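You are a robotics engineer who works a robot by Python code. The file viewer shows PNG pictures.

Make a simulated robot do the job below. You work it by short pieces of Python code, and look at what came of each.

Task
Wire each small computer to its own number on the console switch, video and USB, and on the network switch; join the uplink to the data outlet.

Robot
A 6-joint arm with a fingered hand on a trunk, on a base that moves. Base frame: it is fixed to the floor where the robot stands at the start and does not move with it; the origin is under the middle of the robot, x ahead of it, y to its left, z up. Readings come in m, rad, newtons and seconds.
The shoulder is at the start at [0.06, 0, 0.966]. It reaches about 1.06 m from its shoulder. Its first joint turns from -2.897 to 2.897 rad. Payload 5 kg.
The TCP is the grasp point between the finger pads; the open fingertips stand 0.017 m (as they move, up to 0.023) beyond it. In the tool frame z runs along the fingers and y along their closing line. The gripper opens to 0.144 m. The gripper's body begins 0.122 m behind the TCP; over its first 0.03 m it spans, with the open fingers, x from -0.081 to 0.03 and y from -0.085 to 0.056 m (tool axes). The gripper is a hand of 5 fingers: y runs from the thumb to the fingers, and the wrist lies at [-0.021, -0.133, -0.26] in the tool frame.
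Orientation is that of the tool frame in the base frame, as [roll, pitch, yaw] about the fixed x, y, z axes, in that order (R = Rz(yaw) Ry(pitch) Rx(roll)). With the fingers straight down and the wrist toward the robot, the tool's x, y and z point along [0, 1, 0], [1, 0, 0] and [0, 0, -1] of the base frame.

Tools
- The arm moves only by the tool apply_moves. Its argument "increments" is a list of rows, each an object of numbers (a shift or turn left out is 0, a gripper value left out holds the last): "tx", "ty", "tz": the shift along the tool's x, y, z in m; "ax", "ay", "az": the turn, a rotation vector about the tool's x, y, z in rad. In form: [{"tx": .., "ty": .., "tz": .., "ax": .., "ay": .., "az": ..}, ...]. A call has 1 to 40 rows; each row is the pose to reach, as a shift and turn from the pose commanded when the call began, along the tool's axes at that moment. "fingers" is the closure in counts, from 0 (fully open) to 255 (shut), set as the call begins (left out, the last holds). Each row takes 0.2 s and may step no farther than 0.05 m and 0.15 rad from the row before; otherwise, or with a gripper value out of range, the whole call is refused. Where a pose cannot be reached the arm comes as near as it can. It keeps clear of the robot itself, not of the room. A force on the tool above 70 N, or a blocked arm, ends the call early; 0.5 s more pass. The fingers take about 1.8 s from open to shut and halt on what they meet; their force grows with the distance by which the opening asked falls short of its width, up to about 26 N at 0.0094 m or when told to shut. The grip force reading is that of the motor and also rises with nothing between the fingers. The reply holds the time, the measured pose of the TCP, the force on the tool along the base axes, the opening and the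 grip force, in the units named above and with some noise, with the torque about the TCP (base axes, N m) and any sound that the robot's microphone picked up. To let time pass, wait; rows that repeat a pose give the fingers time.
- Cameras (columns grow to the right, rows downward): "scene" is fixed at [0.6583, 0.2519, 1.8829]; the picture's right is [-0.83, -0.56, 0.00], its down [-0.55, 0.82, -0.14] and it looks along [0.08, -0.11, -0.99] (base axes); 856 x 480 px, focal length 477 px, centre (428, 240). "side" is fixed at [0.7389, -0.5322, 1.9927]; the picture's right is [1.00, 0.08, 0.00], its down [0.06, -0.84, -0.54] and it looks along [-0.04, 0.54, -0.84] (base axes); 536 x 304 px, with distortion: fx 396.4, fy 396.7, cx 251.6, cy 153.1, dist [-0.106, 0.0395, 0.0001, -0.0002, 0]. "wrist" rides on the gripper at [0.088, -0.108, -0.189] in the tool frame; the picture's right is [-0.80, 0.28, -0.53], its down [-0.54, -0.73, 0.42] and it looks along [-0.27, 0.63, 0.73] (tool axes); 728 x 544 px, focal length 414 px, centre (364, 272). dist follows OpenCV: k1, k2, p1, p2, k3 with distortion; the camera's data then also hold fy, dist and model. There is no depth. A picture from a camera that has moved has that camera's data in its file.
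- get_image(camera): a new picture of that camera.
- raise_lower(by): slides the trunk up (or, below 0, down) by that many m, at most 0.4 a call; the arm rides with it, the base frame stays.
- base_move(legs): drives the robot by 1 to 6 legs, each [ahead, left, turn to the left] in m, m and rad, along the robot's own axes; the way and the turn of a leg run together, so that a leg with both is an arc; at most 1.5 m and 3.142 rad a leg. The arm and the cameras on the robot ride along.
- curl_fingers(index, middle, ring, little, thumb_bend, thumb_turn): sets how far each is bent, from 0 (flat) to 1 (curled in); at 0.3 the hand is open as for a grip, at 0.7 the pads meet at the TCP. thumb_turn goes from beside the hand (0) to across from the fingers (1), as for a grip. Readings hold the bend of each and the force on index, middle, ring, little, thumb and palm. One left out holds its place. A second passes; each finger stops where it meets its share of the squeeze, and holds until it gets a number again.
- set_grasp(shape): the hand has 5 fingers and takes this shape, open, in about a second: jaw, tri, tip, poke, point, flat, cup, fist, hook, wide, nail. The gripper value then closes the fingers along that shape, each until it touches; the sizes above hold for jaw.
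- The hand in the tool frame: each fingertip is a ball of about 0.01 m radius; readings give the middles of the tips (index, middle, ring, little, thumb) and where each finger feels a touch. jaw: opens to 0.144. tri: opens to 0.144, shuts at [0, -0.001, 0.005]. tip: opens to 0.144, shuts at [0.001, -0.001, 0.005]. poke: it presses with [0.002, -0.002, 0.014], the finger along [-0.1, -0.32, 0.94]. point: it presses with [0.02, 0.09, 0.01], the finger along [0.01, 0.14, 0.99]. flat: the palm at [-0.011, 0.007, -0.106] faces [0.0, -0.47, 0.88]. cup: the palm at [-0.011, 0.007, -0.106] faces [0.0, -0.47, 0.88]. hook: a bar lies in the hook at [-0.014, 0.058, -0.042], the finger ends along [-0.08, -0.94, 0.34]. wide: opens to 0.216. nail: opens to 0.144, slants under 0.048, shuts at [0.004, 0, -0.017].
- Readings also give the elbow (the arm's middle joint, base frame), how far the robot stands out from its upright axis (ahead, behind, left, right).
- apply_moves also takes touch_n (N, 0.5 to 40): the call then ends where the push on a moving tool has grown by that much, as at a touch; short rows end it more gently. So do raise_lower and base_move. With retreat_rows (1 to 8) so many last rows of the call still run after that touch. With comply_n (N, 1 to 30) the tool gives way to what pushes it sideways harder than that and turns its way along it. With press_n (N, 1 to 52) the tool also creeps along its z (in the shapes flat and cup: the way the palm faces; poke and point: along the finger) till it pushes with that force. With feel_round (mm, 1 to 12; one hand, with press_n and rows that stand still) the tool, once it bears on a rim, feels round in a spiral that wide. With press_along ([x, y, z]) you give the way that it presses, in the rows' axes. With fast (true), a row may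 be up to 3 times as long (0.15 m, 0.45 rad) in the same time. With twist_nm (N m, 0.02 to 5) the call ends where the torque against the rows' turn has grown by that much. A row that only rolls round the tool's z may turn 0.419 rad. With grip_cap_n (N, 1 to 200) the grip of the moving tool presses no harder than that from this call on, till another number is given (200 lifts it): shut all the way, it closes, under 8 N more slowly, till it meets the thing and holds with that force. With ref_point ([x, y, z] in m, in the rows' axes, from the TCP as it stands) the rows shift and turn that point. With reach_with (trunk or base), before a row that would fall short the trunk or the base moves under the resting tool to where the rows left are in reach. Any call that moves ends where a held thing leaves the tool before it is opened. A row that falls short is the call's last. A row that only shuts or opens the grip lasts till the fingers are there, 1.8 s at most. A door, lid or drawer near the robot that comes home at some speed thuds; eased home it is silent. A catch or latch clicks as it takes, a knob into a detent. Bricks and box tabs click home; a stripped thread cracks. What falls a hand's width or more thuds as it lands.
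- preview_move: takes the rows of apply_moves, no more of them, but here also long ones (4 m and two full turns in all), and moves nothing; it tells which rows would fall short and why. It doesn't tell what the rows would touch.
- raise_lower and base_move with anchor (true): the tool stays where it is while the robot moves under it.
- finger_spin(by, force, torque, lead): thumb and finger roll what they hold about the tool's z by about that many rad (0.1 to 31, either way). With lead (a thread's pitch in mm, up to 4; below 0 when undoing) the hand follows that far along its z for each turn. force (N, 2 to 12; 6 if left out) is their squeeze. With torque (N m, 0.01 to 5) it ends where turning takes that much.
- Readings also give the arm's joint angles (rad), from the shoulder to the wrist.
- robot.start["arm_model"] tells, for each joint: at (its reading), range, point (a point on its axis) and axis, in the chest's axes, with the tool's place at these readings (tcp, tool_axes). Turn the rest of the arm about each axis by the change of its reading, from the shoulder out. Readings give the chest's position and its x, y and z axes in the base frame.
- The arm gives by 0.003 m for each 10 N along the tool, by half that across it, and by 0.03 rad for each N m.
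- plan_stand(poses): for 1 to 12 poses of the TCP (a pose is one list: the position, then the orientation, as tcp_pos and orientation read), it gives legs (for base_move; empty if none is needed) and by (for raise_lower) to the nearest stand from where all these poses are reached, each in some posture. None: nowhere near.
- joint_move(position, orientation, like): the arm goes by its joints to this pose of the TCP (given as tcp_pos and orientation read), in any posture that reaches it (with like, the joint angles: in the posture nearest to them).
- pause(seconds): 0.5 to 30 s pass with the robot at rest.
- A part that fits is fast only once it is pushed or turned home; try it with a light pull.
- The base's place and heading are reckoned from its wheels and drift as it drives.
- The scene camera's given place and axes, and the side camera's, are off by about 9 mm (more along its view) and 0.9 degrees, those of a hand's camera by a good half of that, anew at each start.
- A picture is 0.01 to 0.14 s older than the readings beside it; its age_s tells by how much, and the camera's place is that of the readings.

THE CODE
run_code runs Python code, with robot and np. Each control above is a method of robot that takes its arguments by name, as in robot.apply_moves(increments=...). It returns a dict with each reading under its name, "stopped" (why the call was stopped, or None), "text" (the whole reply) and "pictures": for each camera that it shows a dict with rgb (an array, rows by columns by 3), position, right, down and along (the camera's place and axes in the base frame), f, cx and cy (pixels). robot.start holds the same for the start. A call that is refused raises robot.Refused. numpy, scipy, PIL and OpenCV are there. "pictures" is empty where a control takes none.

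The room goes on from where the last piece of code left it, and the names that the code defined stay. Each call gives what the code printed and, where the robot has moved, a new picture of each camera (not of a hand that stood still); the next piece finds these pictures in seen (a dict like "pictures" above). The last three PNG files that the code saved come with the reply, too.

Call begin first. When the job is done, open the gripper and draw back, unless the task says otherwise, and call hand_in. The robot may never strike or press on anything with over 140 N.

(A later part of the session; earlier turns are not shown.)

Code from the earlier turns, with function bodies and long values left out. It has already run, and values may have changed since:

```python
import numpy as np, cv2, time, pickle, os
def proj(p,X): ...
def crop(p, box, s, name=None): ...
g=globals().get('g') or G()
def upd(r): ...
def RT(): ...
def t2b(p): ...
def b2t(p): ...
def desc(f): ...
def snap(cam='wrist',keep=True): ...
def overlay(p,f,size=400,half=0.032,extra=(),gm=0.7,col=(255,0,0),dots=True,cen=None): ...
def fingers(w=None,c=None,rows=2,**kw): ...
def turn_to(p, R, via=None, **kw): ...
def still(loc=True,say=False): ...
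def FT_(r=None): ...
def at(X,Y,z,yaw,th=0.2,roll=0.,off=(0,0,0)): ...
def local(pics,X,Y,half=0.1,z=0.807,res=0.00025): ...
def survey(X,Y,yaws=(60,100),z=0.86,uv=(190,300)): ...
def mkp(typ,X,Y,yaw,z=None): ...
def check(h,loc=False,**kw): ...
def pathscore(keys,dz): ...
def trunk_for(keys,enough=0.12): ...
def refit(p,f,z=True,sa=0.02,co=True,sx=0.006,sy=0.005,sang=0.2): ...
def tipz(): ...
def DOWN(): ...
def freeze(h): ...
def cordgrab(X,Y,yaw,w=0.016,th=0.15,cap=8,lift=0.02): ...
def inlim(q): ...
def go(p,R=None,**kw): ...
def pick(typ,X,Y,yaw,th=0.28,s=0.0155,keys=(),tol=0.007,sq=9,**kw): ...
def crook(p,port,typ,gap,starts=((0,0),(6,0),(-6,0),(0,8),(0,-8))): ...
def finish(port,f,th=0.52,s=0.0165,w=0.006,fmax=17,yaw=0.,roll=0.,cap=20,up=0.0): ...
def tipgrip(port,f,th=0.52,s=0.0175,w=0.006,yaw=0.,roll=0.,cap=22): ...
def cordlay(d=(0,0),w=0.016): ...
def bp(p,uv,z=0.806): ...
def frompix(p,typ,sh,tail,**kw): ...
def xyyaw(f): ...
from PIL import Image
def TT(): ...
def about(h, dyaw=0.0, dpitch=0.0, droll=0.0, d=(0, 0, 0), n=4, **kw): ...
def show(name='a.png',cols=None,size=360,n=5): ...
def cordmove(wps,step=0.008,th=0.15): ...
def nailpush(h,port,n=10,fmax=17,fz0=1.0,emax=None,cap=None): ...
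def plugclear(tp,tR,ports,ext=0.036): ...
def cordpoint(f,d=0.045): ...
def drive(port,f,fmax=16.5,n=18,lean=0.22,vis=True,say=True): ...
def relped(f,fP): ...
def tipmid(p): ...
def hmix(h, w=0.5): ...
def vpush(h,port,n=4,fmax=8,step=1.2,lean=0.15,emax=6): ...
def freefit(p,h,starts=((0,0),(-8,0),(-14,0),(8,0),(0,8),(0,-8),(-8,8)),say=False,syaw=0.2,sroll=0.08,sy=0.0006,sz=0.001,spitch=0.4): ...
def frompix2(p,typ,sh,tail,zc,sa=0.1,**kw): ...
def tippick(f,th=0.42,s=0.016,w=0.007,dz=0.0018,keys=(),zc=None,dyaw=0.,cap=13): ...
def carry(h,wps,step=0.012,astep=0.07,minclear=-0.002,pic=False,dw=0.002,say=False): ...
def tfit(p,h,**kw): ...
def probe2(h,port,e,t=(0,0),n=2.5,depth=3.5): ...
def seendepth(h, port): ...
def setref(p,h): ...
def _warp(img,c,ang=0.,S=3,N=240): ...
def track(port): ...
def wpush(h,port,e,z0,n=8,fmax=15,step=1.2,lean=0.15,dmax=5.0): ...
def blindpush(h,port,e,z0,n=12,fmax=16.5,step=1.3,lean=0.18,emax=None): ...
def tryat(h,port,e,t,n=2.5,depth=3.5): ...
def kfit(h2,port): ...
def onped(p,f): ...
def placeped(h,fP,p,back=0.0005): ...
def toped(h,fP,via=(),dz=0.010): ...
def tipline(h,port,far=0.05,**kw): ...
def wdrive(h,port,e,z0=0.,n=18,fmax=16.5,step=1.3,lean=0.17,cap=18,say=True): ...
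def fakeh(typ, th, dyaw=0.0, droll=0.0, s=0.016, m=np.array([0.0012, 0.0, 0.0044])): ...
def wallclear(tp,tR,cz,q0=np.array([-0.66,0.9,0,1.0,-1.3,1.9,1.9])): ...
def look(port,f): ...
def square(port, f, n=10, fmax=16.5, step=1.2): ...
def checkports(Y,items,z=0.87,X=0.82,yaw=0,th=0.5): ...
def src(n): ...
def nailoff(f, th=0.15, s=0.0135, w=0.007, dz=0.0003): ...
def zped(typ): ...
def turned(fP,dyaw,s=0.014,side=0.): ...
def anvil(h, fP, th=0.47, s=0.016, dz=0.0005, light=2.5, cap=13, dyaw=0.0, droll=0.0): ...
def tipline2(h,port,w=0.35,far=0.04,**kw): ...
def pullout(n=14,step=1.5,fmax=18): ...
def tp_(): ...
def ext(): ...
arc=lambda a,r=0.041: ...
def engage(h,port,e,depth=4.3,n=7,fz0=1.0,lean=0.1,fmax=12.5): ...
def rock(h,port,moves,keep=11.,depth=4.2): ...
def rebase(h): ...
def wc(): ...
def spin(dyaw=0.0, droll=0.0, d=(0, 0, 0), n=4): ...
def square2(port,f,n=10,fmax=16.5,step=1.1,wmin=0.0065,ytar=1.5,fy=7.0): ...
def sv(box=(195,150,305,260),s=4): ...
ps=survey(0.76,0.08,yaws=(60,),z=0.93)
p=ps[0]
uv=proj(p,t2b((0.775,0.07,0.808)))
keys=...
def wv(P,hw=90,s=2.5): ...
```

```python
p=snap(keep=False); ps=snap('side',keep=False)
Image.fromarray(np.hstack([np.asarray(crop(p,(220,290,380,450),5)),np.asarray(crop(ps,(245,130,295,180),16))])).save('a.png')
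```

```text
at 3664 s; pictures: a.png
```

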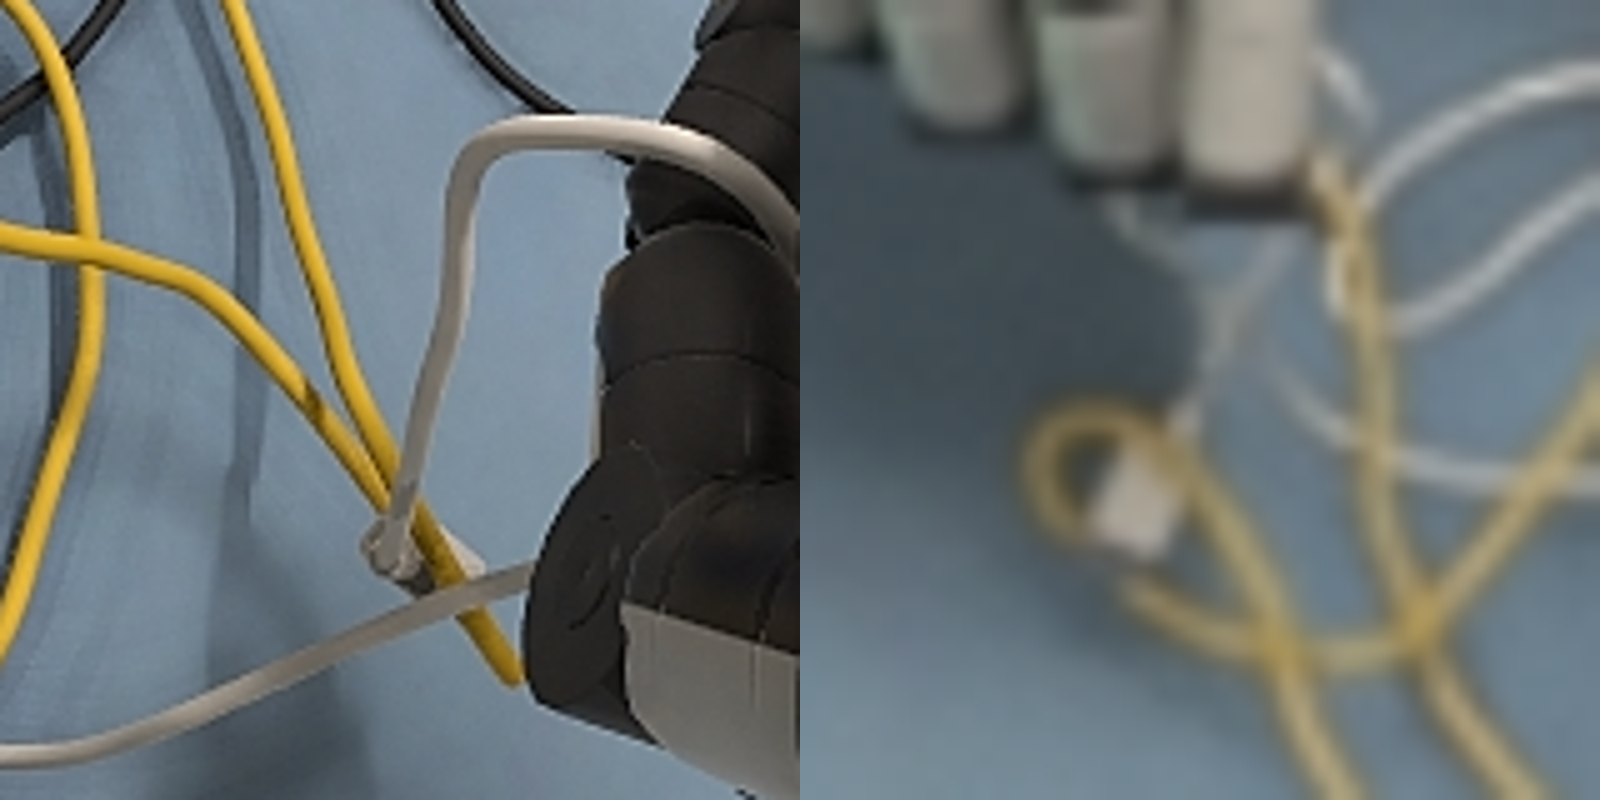

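```python
g.ims=[]
for wp in [(0.755,0.10,1.02,0),(0.755,0.135,1.03,0)]:
    go(*at(*wp,0.15),step=0.005,astep=0.06,minclear=0.0,say=False); sv((235,105,315,185),5); print(FT_().round(1)); g.ims.append(crop(snap(keep=False),(200,240,400,440),2))
show(size=400)
```

```text
[ 0.3 -0.8 -0.1]
[ 0.8  0.5 -1.3]
at 3669 s; pictures: scene, wrist, side, a.png
```

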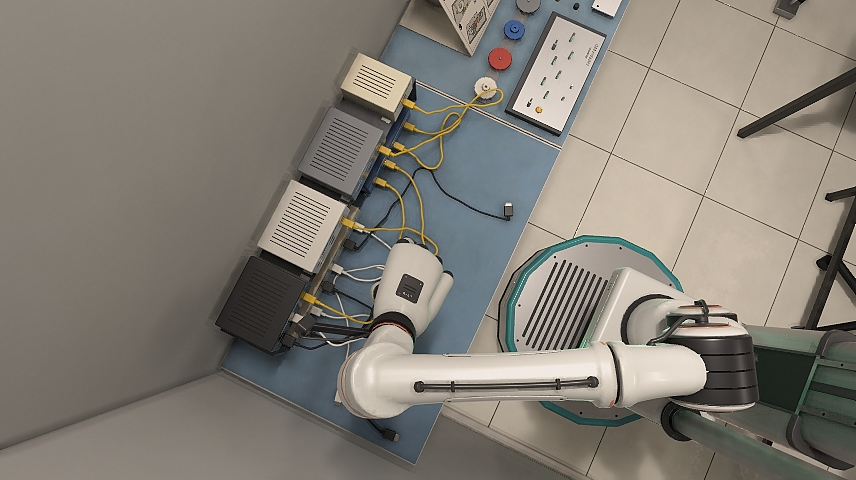

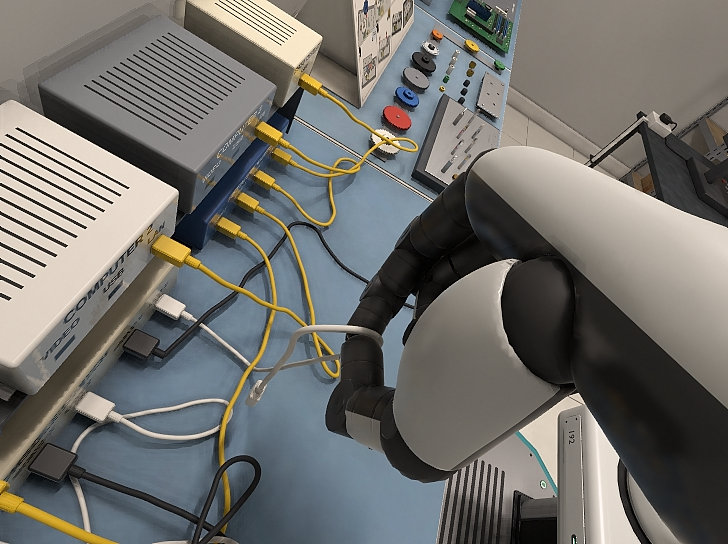

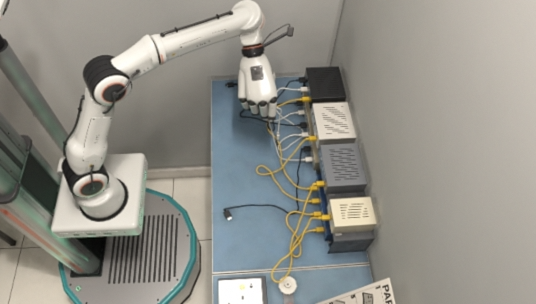

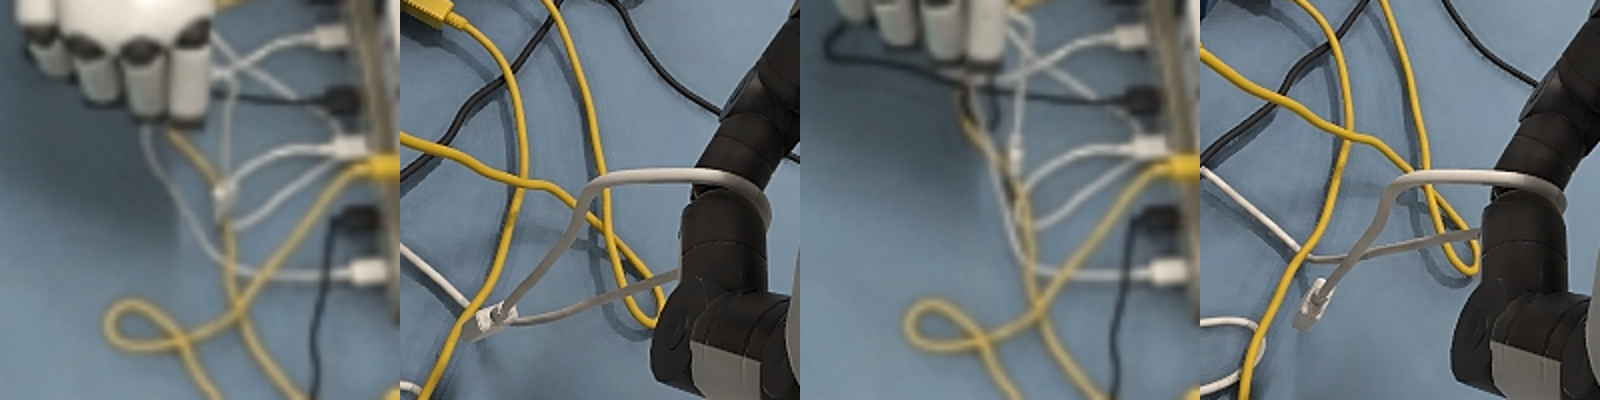

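```python
g.ims=[]
wps=[(0.70,0.14,1.01,30),(0.665,0.16,0.99,65),(0.65,0.18,0.975,95)]
keys=[at(*w,0.15) for w in wps]+[at(0.66,0.09,0.82,100,0.15)]
print([(z,round(float(pathscore(keys,z-g.cp[2])),2)) for z in (0.87,0.92,0.95,1.0)])
for wp in wps:
    go(*at(*wp,0.15),step=0.006,astep=0.05,minclear=0.0,say=False); sv((215,95,305,185),5); print(FT_().round(1))
upd(robot.pause(seconds=1.0))
g.ims.append(crop(snap(keep=False),(180,280,440,540),2))
show(size=400)
```

```text
[(0.87, 0.21), (0.92, 0.22), (0.95, 0.17), (1.0, 0.09)]
[ 0.   0.3 -0.5]
[ 0.5 -0.8 -1.1]
[ 0.4 -0.3  0.7]
at 3681 s; pictures: scene, wrist, side, a.png
```

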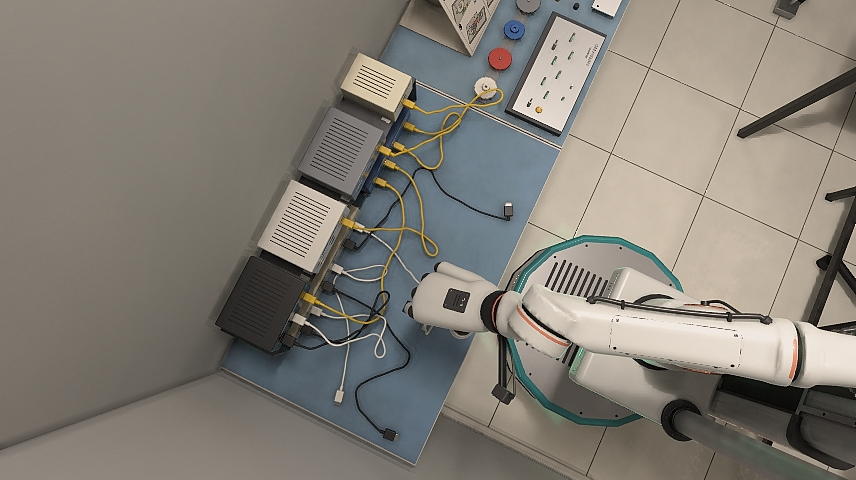

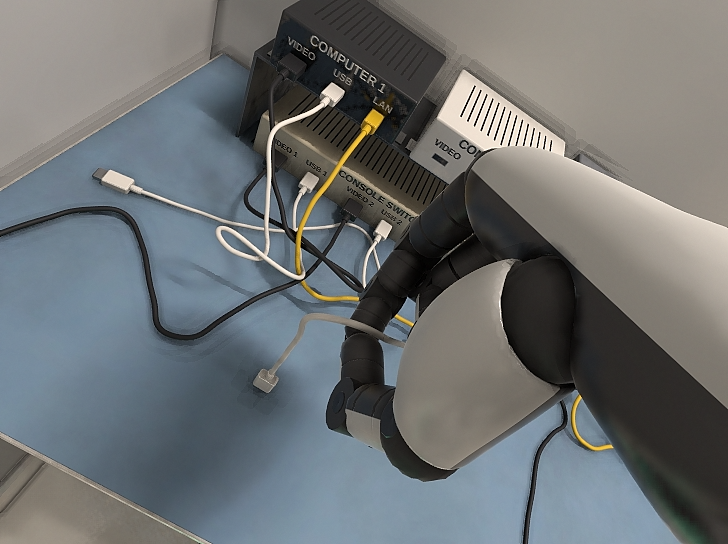

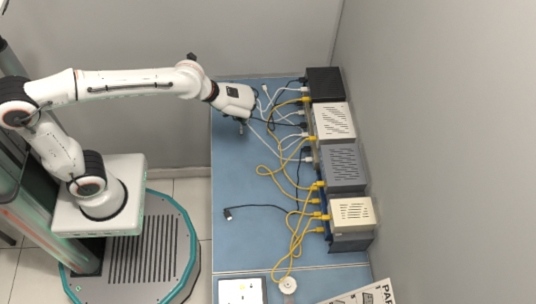

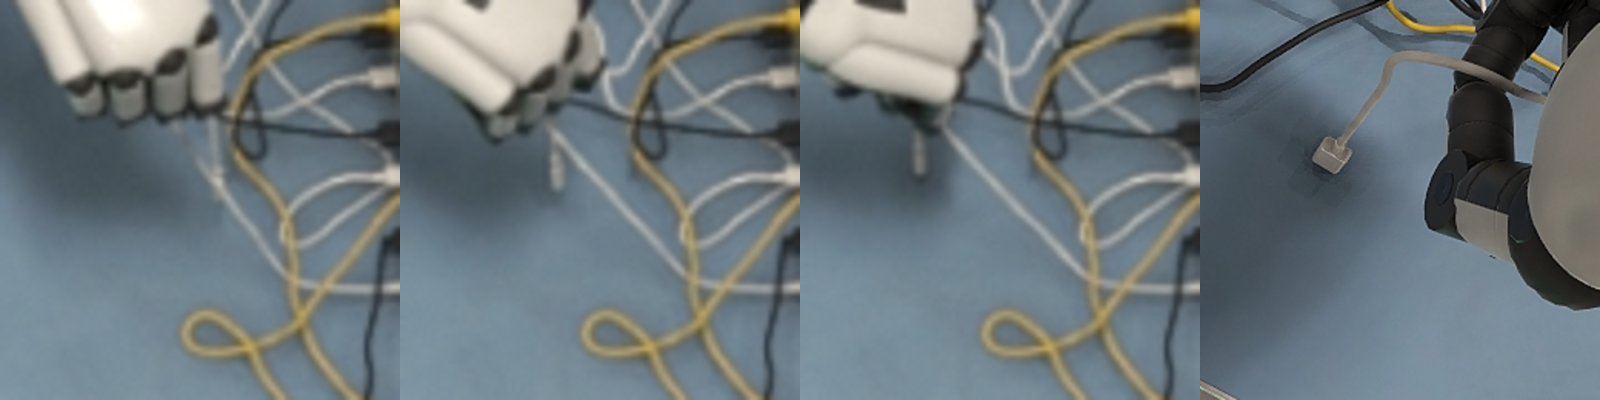

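```python
p=snap(keep=False); ps=snap('side',keep=False)
from scipy.optimize import least_squares
uvw=np.array([264.,386.]); uvs=np.array([215+(918-800)/400*90,95+176/400*90])
r=least_squares(lambda x: np.r_[proj(p,t2b(x))-uvw,(proj(ps,t2b(x))-uvs)*3],[0.66,0.21,0.83]); print(r.x.round(3),r.fun.round(1))
ztip=r.x[2]; dz=ztip-0.8011
g.ims=[]
z0=0.975-dz
for wp in [(0.645,0.18,z0+0.002,95),(0.615,0.175,z0-0.015,92),(0.595,0.165,z0-0.04,90)]:
    go(*at(*wp,0.15),step=0.004,astep=0.05,minclear=0.0,say=False); g.ims.append(crop(snap(keep=False),(160,220,420,480),2))
show(size=450)
```

```text
[0.667 0.206 0.811] [ 0.4 -4.6 -5.8  3.9]
at 3689 s; pictures: scene, wrist, side, a.png
```

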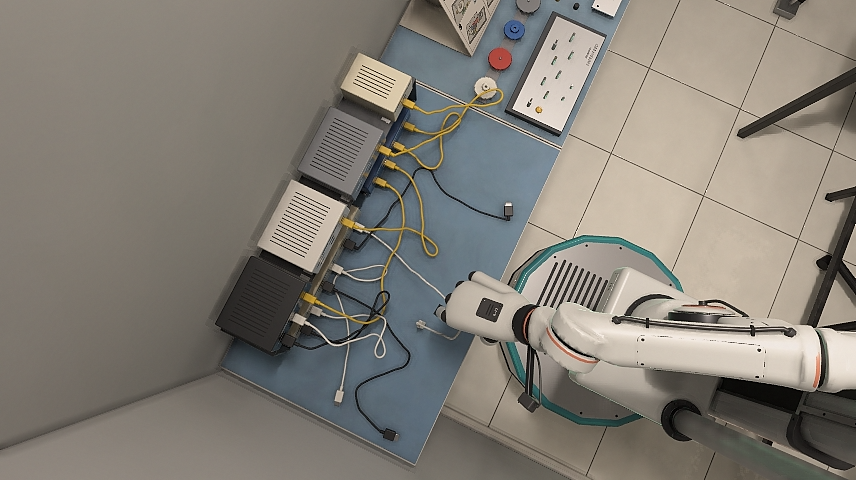

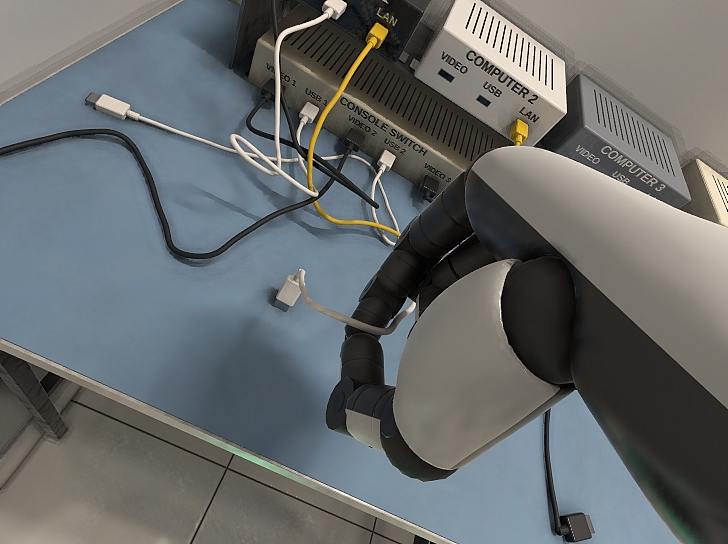

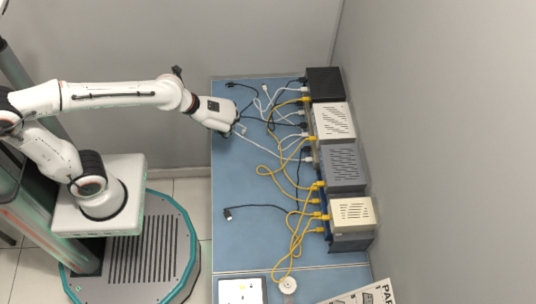

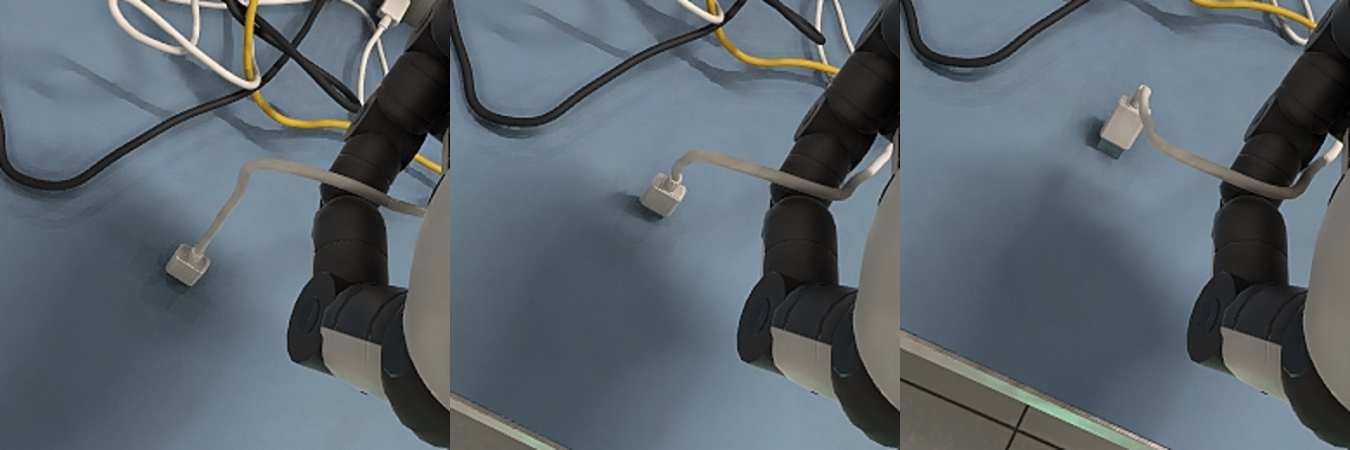

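```python
g.ims=[]
wps=[(0.58,0.135,0.895,62),(0.58,0.105,0.86,48),(0.595,0.08,0.83,45)]
keys=[at(*w,0.15) for w in wps]
print(g.p,b2t(g.p),[(z,round(float(pathscore(keys,z-g.cp[2])),2)) for z in (0.87,0.92,0.95,1.0)])
for wp in wps:
    go(*at(*wp,0.15),step=0.004,astep=0.05,minclear=0.0,say=False); g.ims.append(crop(snap(keep=False),(60,180,420,540),1.5))
show(size=450)
```

```text
[0.5661 0.2492 0.9116] [0.595  0.164  0.9116] [(0.87, 0.04), (0.92, 0.08), (0.95, 0.09), (1.0, 0.07)]
at 3701 s; pictures: scene, wrist, side, a.png
```

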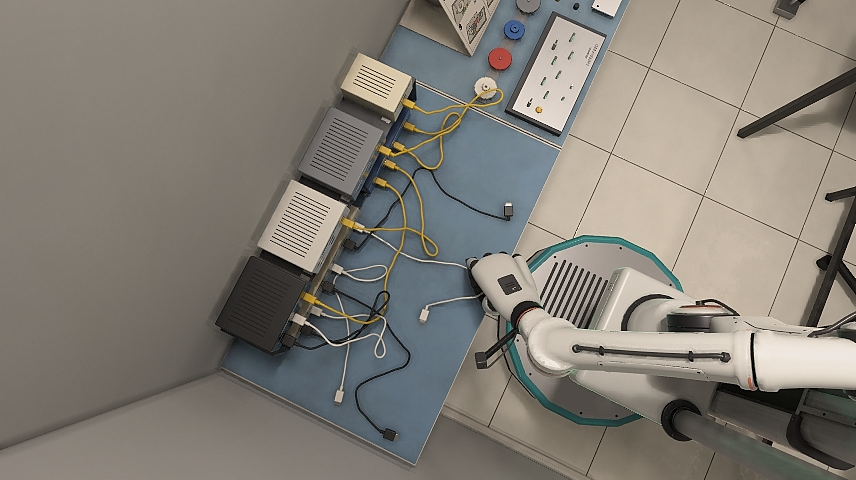

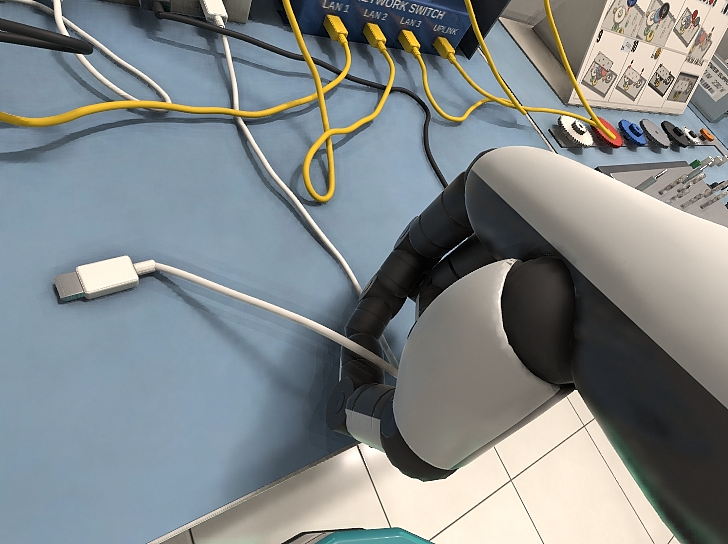

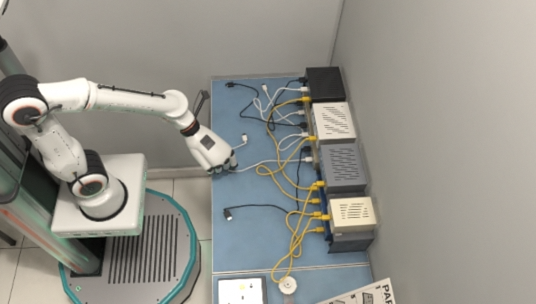

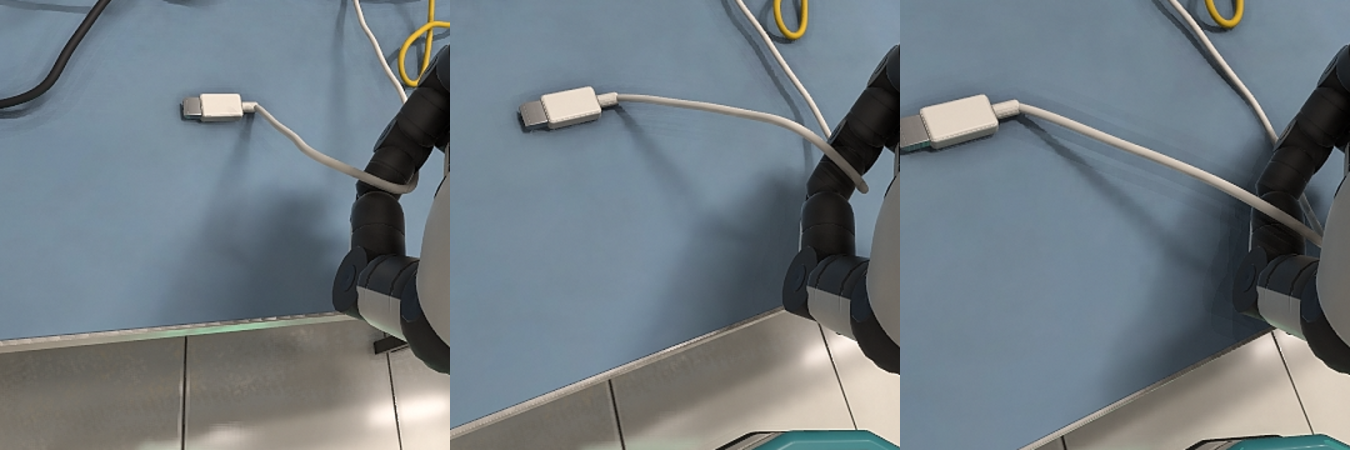

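```python
g.ims=[]
go(*at(0.605,0.08,0.822,45,0.15),step=0.004,minclear=-0.002,say=False)
fingers(0.055,rows=5,grip_cap_n=200); g.ims.append(crop(snap(keep=False),(160,160,480,480),1.4))
go(g.p+RT()@[0.015,0,0.03],step=0.005,minclear=-0.01,say=False); g.ims.append(crop(snap(keep=False),(160,160,480,480),1.4))
go(g.p+RT()@[0.0,0,0.03],step=0.005,minclear=-0.01,say=False); g.ims.append(crop(snap(keep=False),(160,160,480,480),1.4))
show(size=450)
```

```text
at 3709 s; pictures: scene, wrist, side, a.png
```

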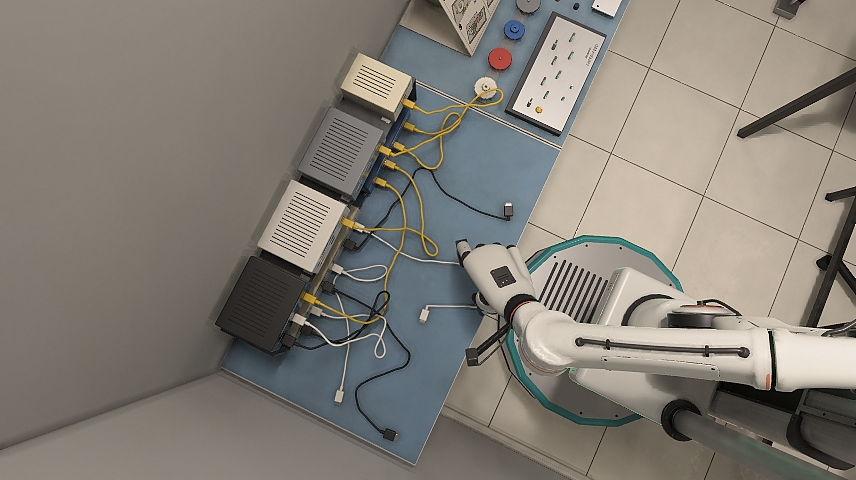

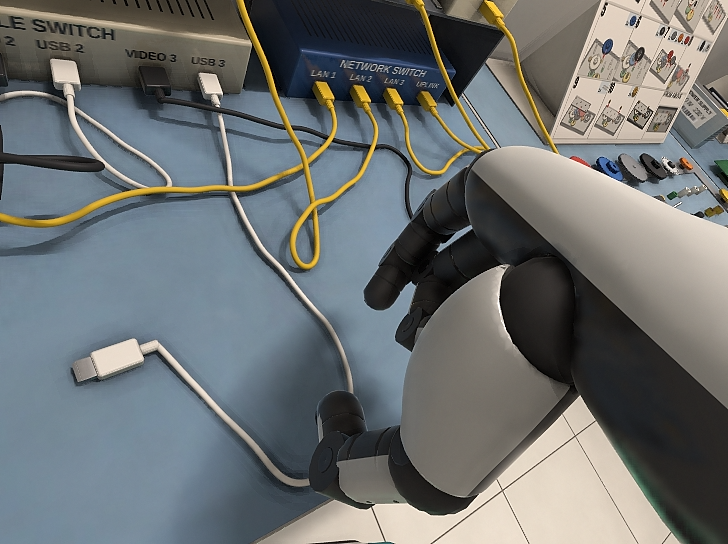

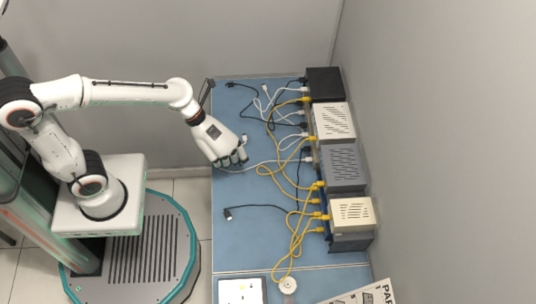

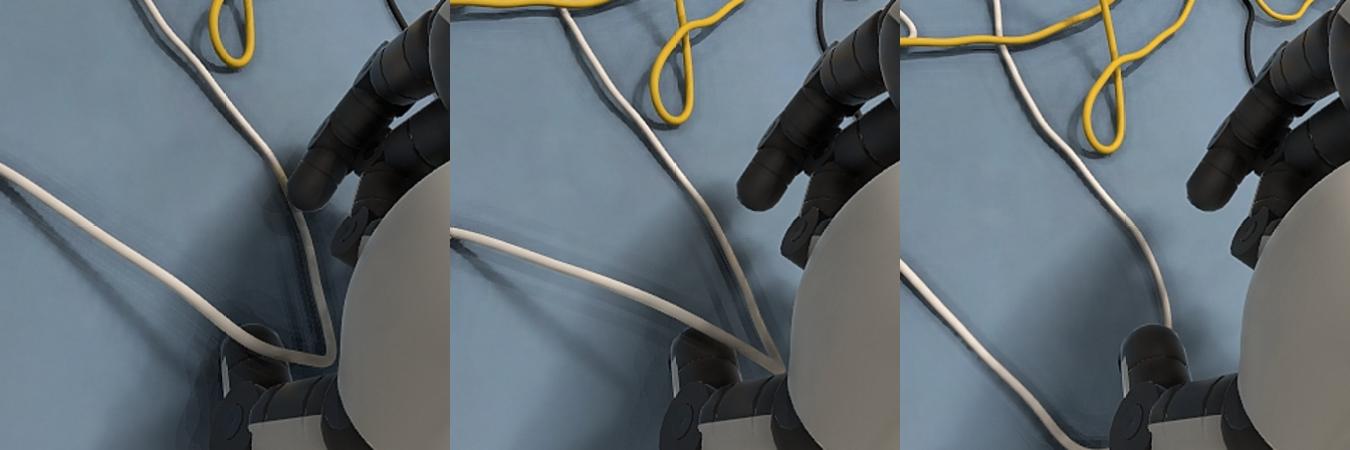

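```python
p=still()
Image.fromarray(local([p],0.66,0.16,half=0.09,res=0.0003)).save('b.png')
def unproj(p,uv,z):
    r=least_squares(lambda x: proj(p,t2b((x[0],x[1],z)))-np.array(uv,float),[0.68,0.15]); return r.x
a=unproj(p,(95,362),0.8084); b=unproj(p,(138,347),0.8084); print(a,b,np.degrees(np.arctan2(*(a-b)[::-1])))
f=refit(p,mkp('W',a[0],a[1],np.degrees(np.arctan2(*(a-b)[::-1])))); print(desc(f)); g.ims=[overlay(p,f,400,0.04)]; show()
```

```text
[0.6716 0.197 ] [0.674  0.1753] 96.51603285013637
W pos [0.6706 0.198  0.8047] yaw/pitch/roll [96.8 -0.4  1. ] n 1 rms 0.22 sd [0.12 0.08 0.26]
at 3710 s; pictures: scene, wrist, side, b.png, a.png
```

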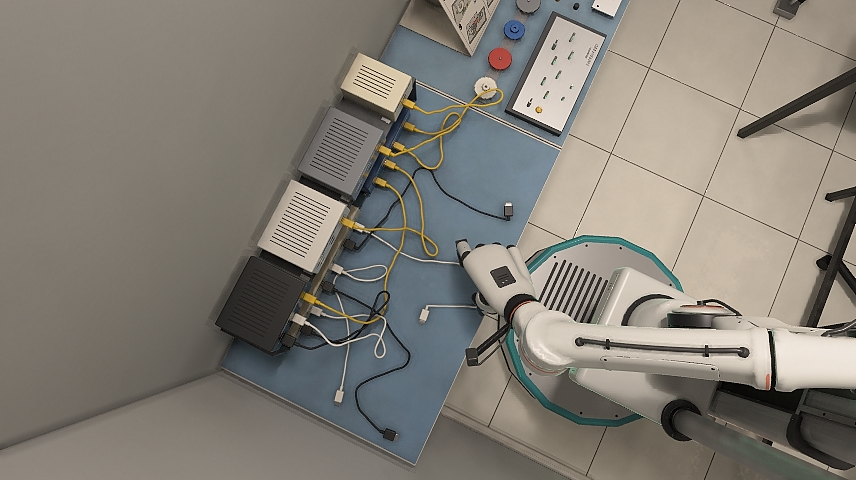

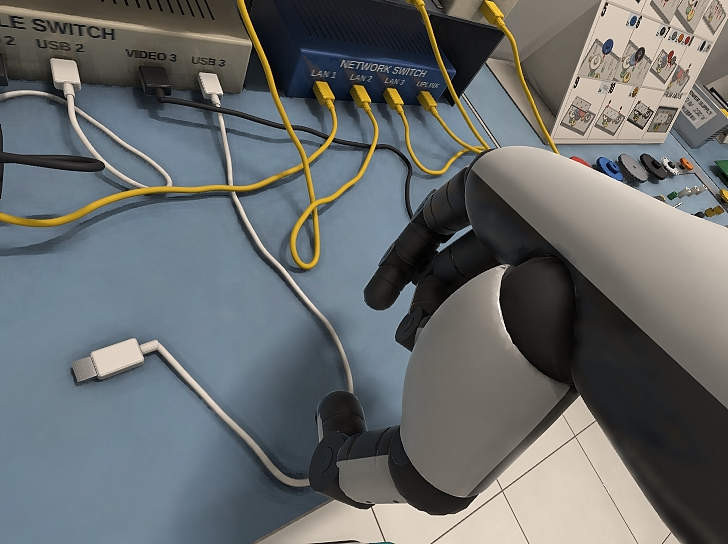

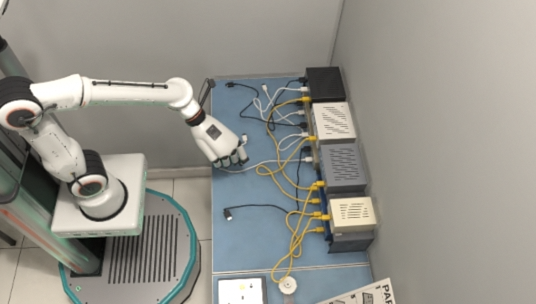

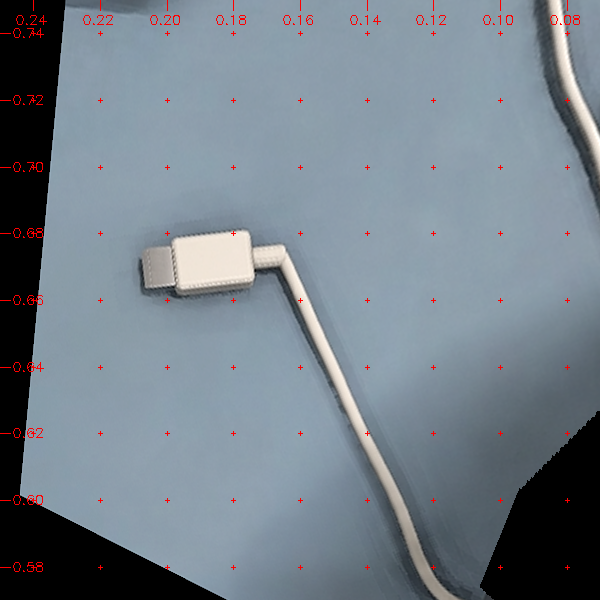

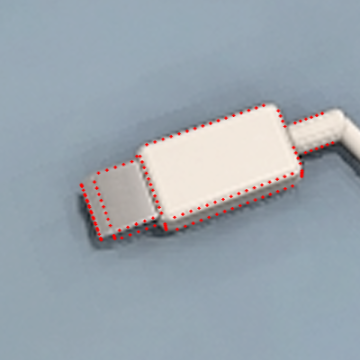

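```python
go(g.p+RT()@[0.03,0.03,0.03],step=0.01,minclear=0.0,say=False)
keys=[at(0.66,0.15,0.9,60,0.33),at(0.68,0.0,0.96,5,0.33)]
h=pick('W',0.6706,0.198,96.8,th=0.32,s=0.0155,sq=0,keys=keys)
show(size=330)
```

```text
trunk 0.03 [(np.float64(0.15), 0.82), (np.float64(0.18), 0.87), (np.float64(0.1), 0.92), (np.float64(-0.04), 0.97), (np.float64(-1.29), 1.03), (np.float64(-1.27), 1.1)]
trunk 0.18
hover W pos [0.6705 0.1981 0.8048] yaw/pitch/roll [96.3 -0.1 -0.2] n 1 rms 0.14 sd [0.2  0.14 0.28] moved 0.0001 0.01 edge 59 loc (10, 0.18, array([ 0.4, -0.4, -0.8,  0.7,  0.5, -0.7])) w 0.0242
down t 3725.0 ballz [10.4 12.4] touch-tip [[-6.9, -7.7, 8.5], [-5.7, 9.3, 11.5]] ff 1.0 1.7 F [-0.7  0.1  2.6] w 0.0247 [1.0, 0.1, 0.0, 0.0, 1.7, 0.0]
height fix -0.0009
open  W tilt 17.7 yaw -0.5 roll 0.1 pinch(mm) [-13.9  -0.7   6.7] tip [23.1 -0.9 -3.6] rms 0.14 sd [0.18 0.12 0.28 0.97 1.02 0.67]
shut  W tilt 17.9 yaw -4.4 roll -0.7 pinch(mm) [-14.4  -0.6   6.8] tip [23.5 -2.4 -3.4] rms 0.21 sd [0.18 0.24 0.35 1.31 1.07 0.67] 
 t 3727.4 ballz [10.  11.4] touch-tip [[-3.0, -7.3, 3.6], [-1.7, 7.7, 6.1]] ff 8.7 8.8 F [0.3 0.4 2.8] w 0.0107
held  W tilt 17.5 yaw -5.1 roll 1.5 pinch(mm) [-14.8  -1.4   8.2] tip [23.4 -3.8 -2.1] rms 0.28 sd [0.22 0.34 0.52 1.82 0.98 0.67] ff 2.8 3.2 w 0.0097
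t 3729.1 ballz [20.5 21. ] touch-tip [[-4.9, -8.3, 8.6], [-2.7, 8.5, 9.6]] ff 2.8 3.2 F [-0.1 -0.4 -0.2] w 0.0097
at 3729 s; pictures: scene, wrist, side, a.png
```

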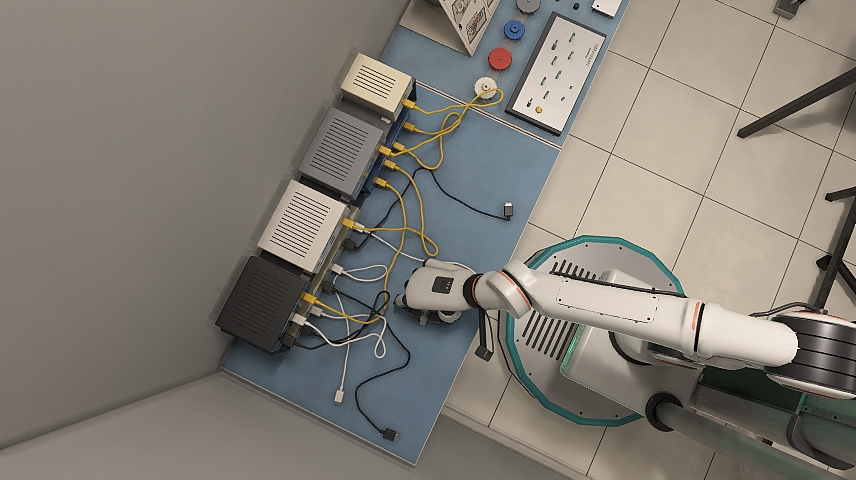

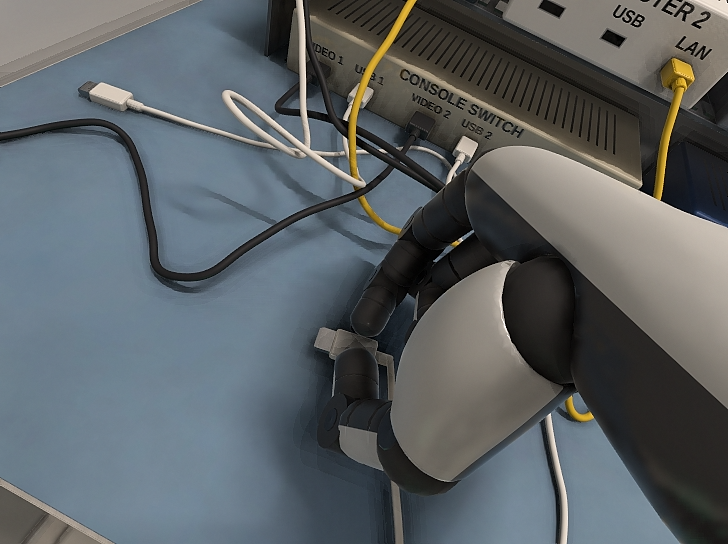

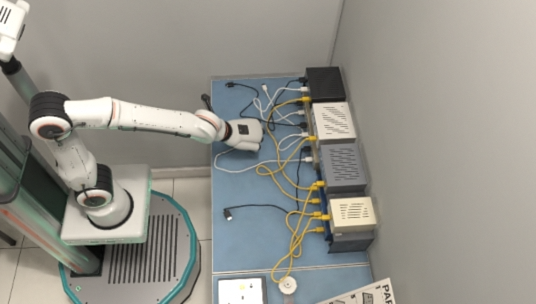

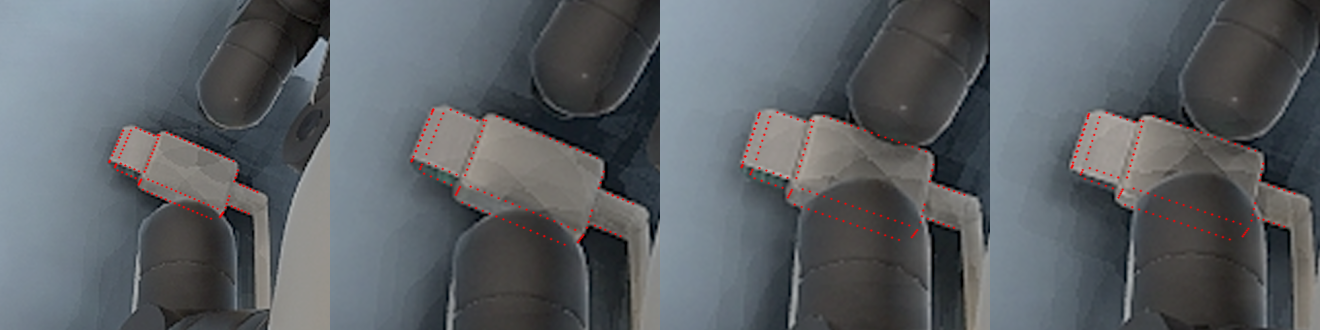

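```python
g.ims=[]
for c in (15,20):
    fingers(c=255,rows=4,grip_cap_n=c); g.cap=c; h=check(h); print(tipz())
upd(robot.pause(seconds=2.0)); h=check(h); print(tipz())
show(size=330)
```

```text
held  W tilt 17.8 yaw -2.0 roll 2.1 pinch(mm) [-14.7  -1.    9.7] tip [23.  -2.2 -0.6] rms 0.24 sd [0.25 0.38 0.61 1.75 1.16 0.77] ff 5.8 6.2 w 0.0083
t 3730.4 ballz [18.4 20.5] touch-tip [[-6.1, -8.2, 7.5], [-4.9, 7.1, 10.9]] ff 5.8 6.2 F [-0.2  0.1  0.1] w 0.0083
held  W tilt 18.0 yaw -4.1 roll 3.1 pinch(mm) [-14.6  -1.1   9.4] tip [22.8 -3.3 -0.8] rms 0.27 sd [0.25 0.37 0.59 1.87 1.06 0.72] ff 7.8 8.2 w 0.0078
t 3731.8 ballz [18.4 19.9] touch-tip [[-6.9, -7.9, 7.5], [-5.5, 7.9, 9.7]] ff 7.8 8.2 F [-0.1  0.1  0. ] w 0.0078
held  W tilt 17.9 yaw -4.1 roll 3.8 pinch(mm) [-14.6  -1.2   9.2] tip [22.9 -3.5 -1.1] rms 0.27 sd [0.22 0.33 0.53 1.82 0.97 0.69] ff 7.9 8.2 w 0.0078
t 3734.3 ballz [18.4 19.9] touch-tip [[-7.5, -7.4, 8.6], [-4.7, 6.7, 10.1]] ff 7.9 8.2 F [-0.2 -0.5 -0.2] w 0.0078
at 3734 s; pictures: scene, wrist, side, a.png
```

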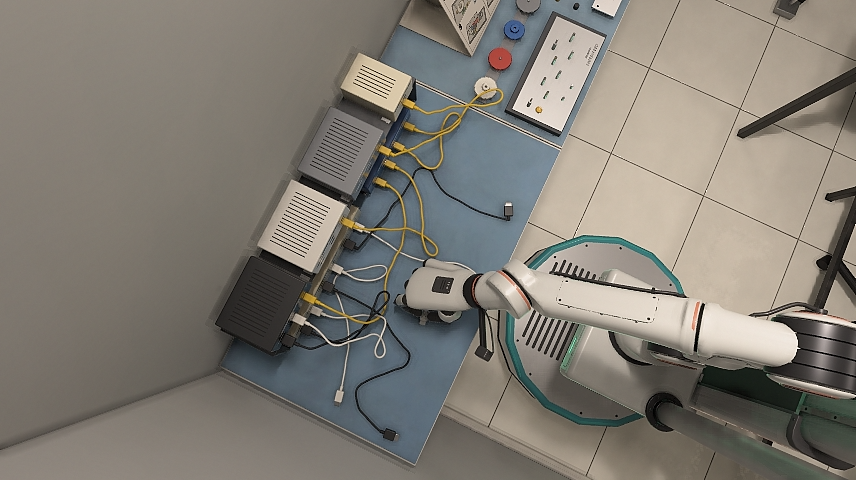

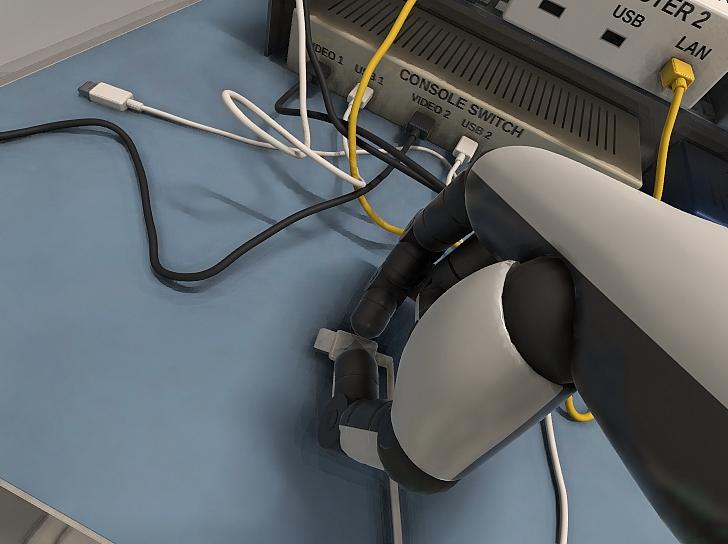

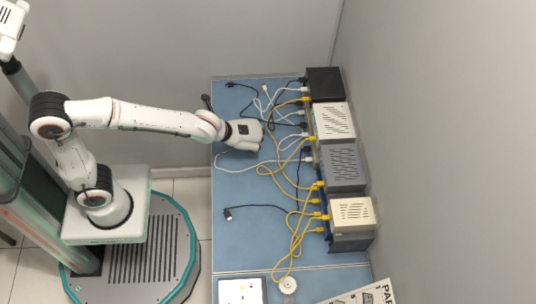

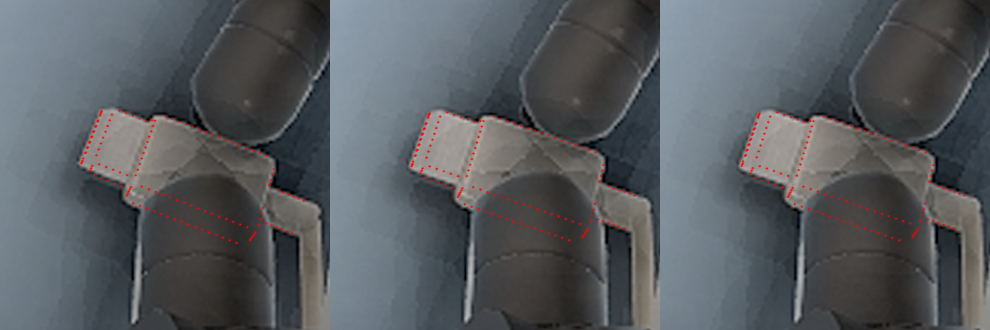

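```python
fingers(c=255,rows=3,grip_cap_n=17); g.cap=17; h=freeze(check(h)); g.ims=[]
wps=[(0.668,0.19,0.86,90),(0.665,0.14,0.93,50),(0.69,0.05,0.99,12),(0.75,-0.025,0.975,3)]
for w in wps:
    carry(h,[w],step=0.008,astep=0.05,dw=0.0015); sv((200,100,340,240),3)
    if g.lost: break
if not g.lost:
    upd(robot.raise_lower(by=0.08,anchor=True)); carry(h,[(0.80,-0.035,0.94,2)],step=0.008,astep=0.05); sv((200,100,340,240),3)
show(size=330)
```

```text
held  W tilt 17.5 yaw -4.3 roll 3.4 pinch(mm) [-14.5  -1.1   9.5] tip [22.8 -3.4 -1. ] rms 0.27 sd [0.24 0.36 0.59 1.86 1.07 0.71] ff 7.8 8.3 w 0.0078
  [0.668, 0.19, 0.86, 90.0] t 3737.4 ballz [68.5 68. ] touch-tip [[-6.6, -9.1, 7.5], [-4.0, 7.3, 9.6]] ff 7.6 8.2 F [ 0.4  0.7 -0.4] w 0.0078
  [0.665, 0.14, 0.93, 50.0] t 3740.8 ballz [137.5 137.5] touch-tip [[-6.1, -7.7, 7.9], [-5.8, 6.7, 9.5]] ff 7.1 8.0 F [-0.4 -0.6 -0.1] w 0.0075
  [0.69, 0.05, 0.99, 12.0] t 3744.1 ballz [197.6 197.6] touch-tip [[-7.1, -7.9, 7.7], [-5.6, 6.8, 11.1]] ff 7.2 8.0 F [-0.3 -0.7 -0.7] w 0.0076
  [0.75, -0.025, 0.975, 3.0] t 3747.7 ballz [183.  182.8] touch-tip [[-6.3, -7.9, 7.8], [-5.0, 6.6, 10.3]] ff 7.2 7.9 F [ 0.6 -0.2  0. ] w 0.0076
  [0.8, -0.035, 0.94, 2.0] t 3751.5 ballz [148.1 148. ] touch-tip [[-7.4, -7.4, 7.4], [-5.1, 6.7, 10.2]] ff 7.2 7.8 F [ 1.4  0.6 -1. ] w 0.0076
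at 3751 s; pictures: scene, wrist, side, a.png
```

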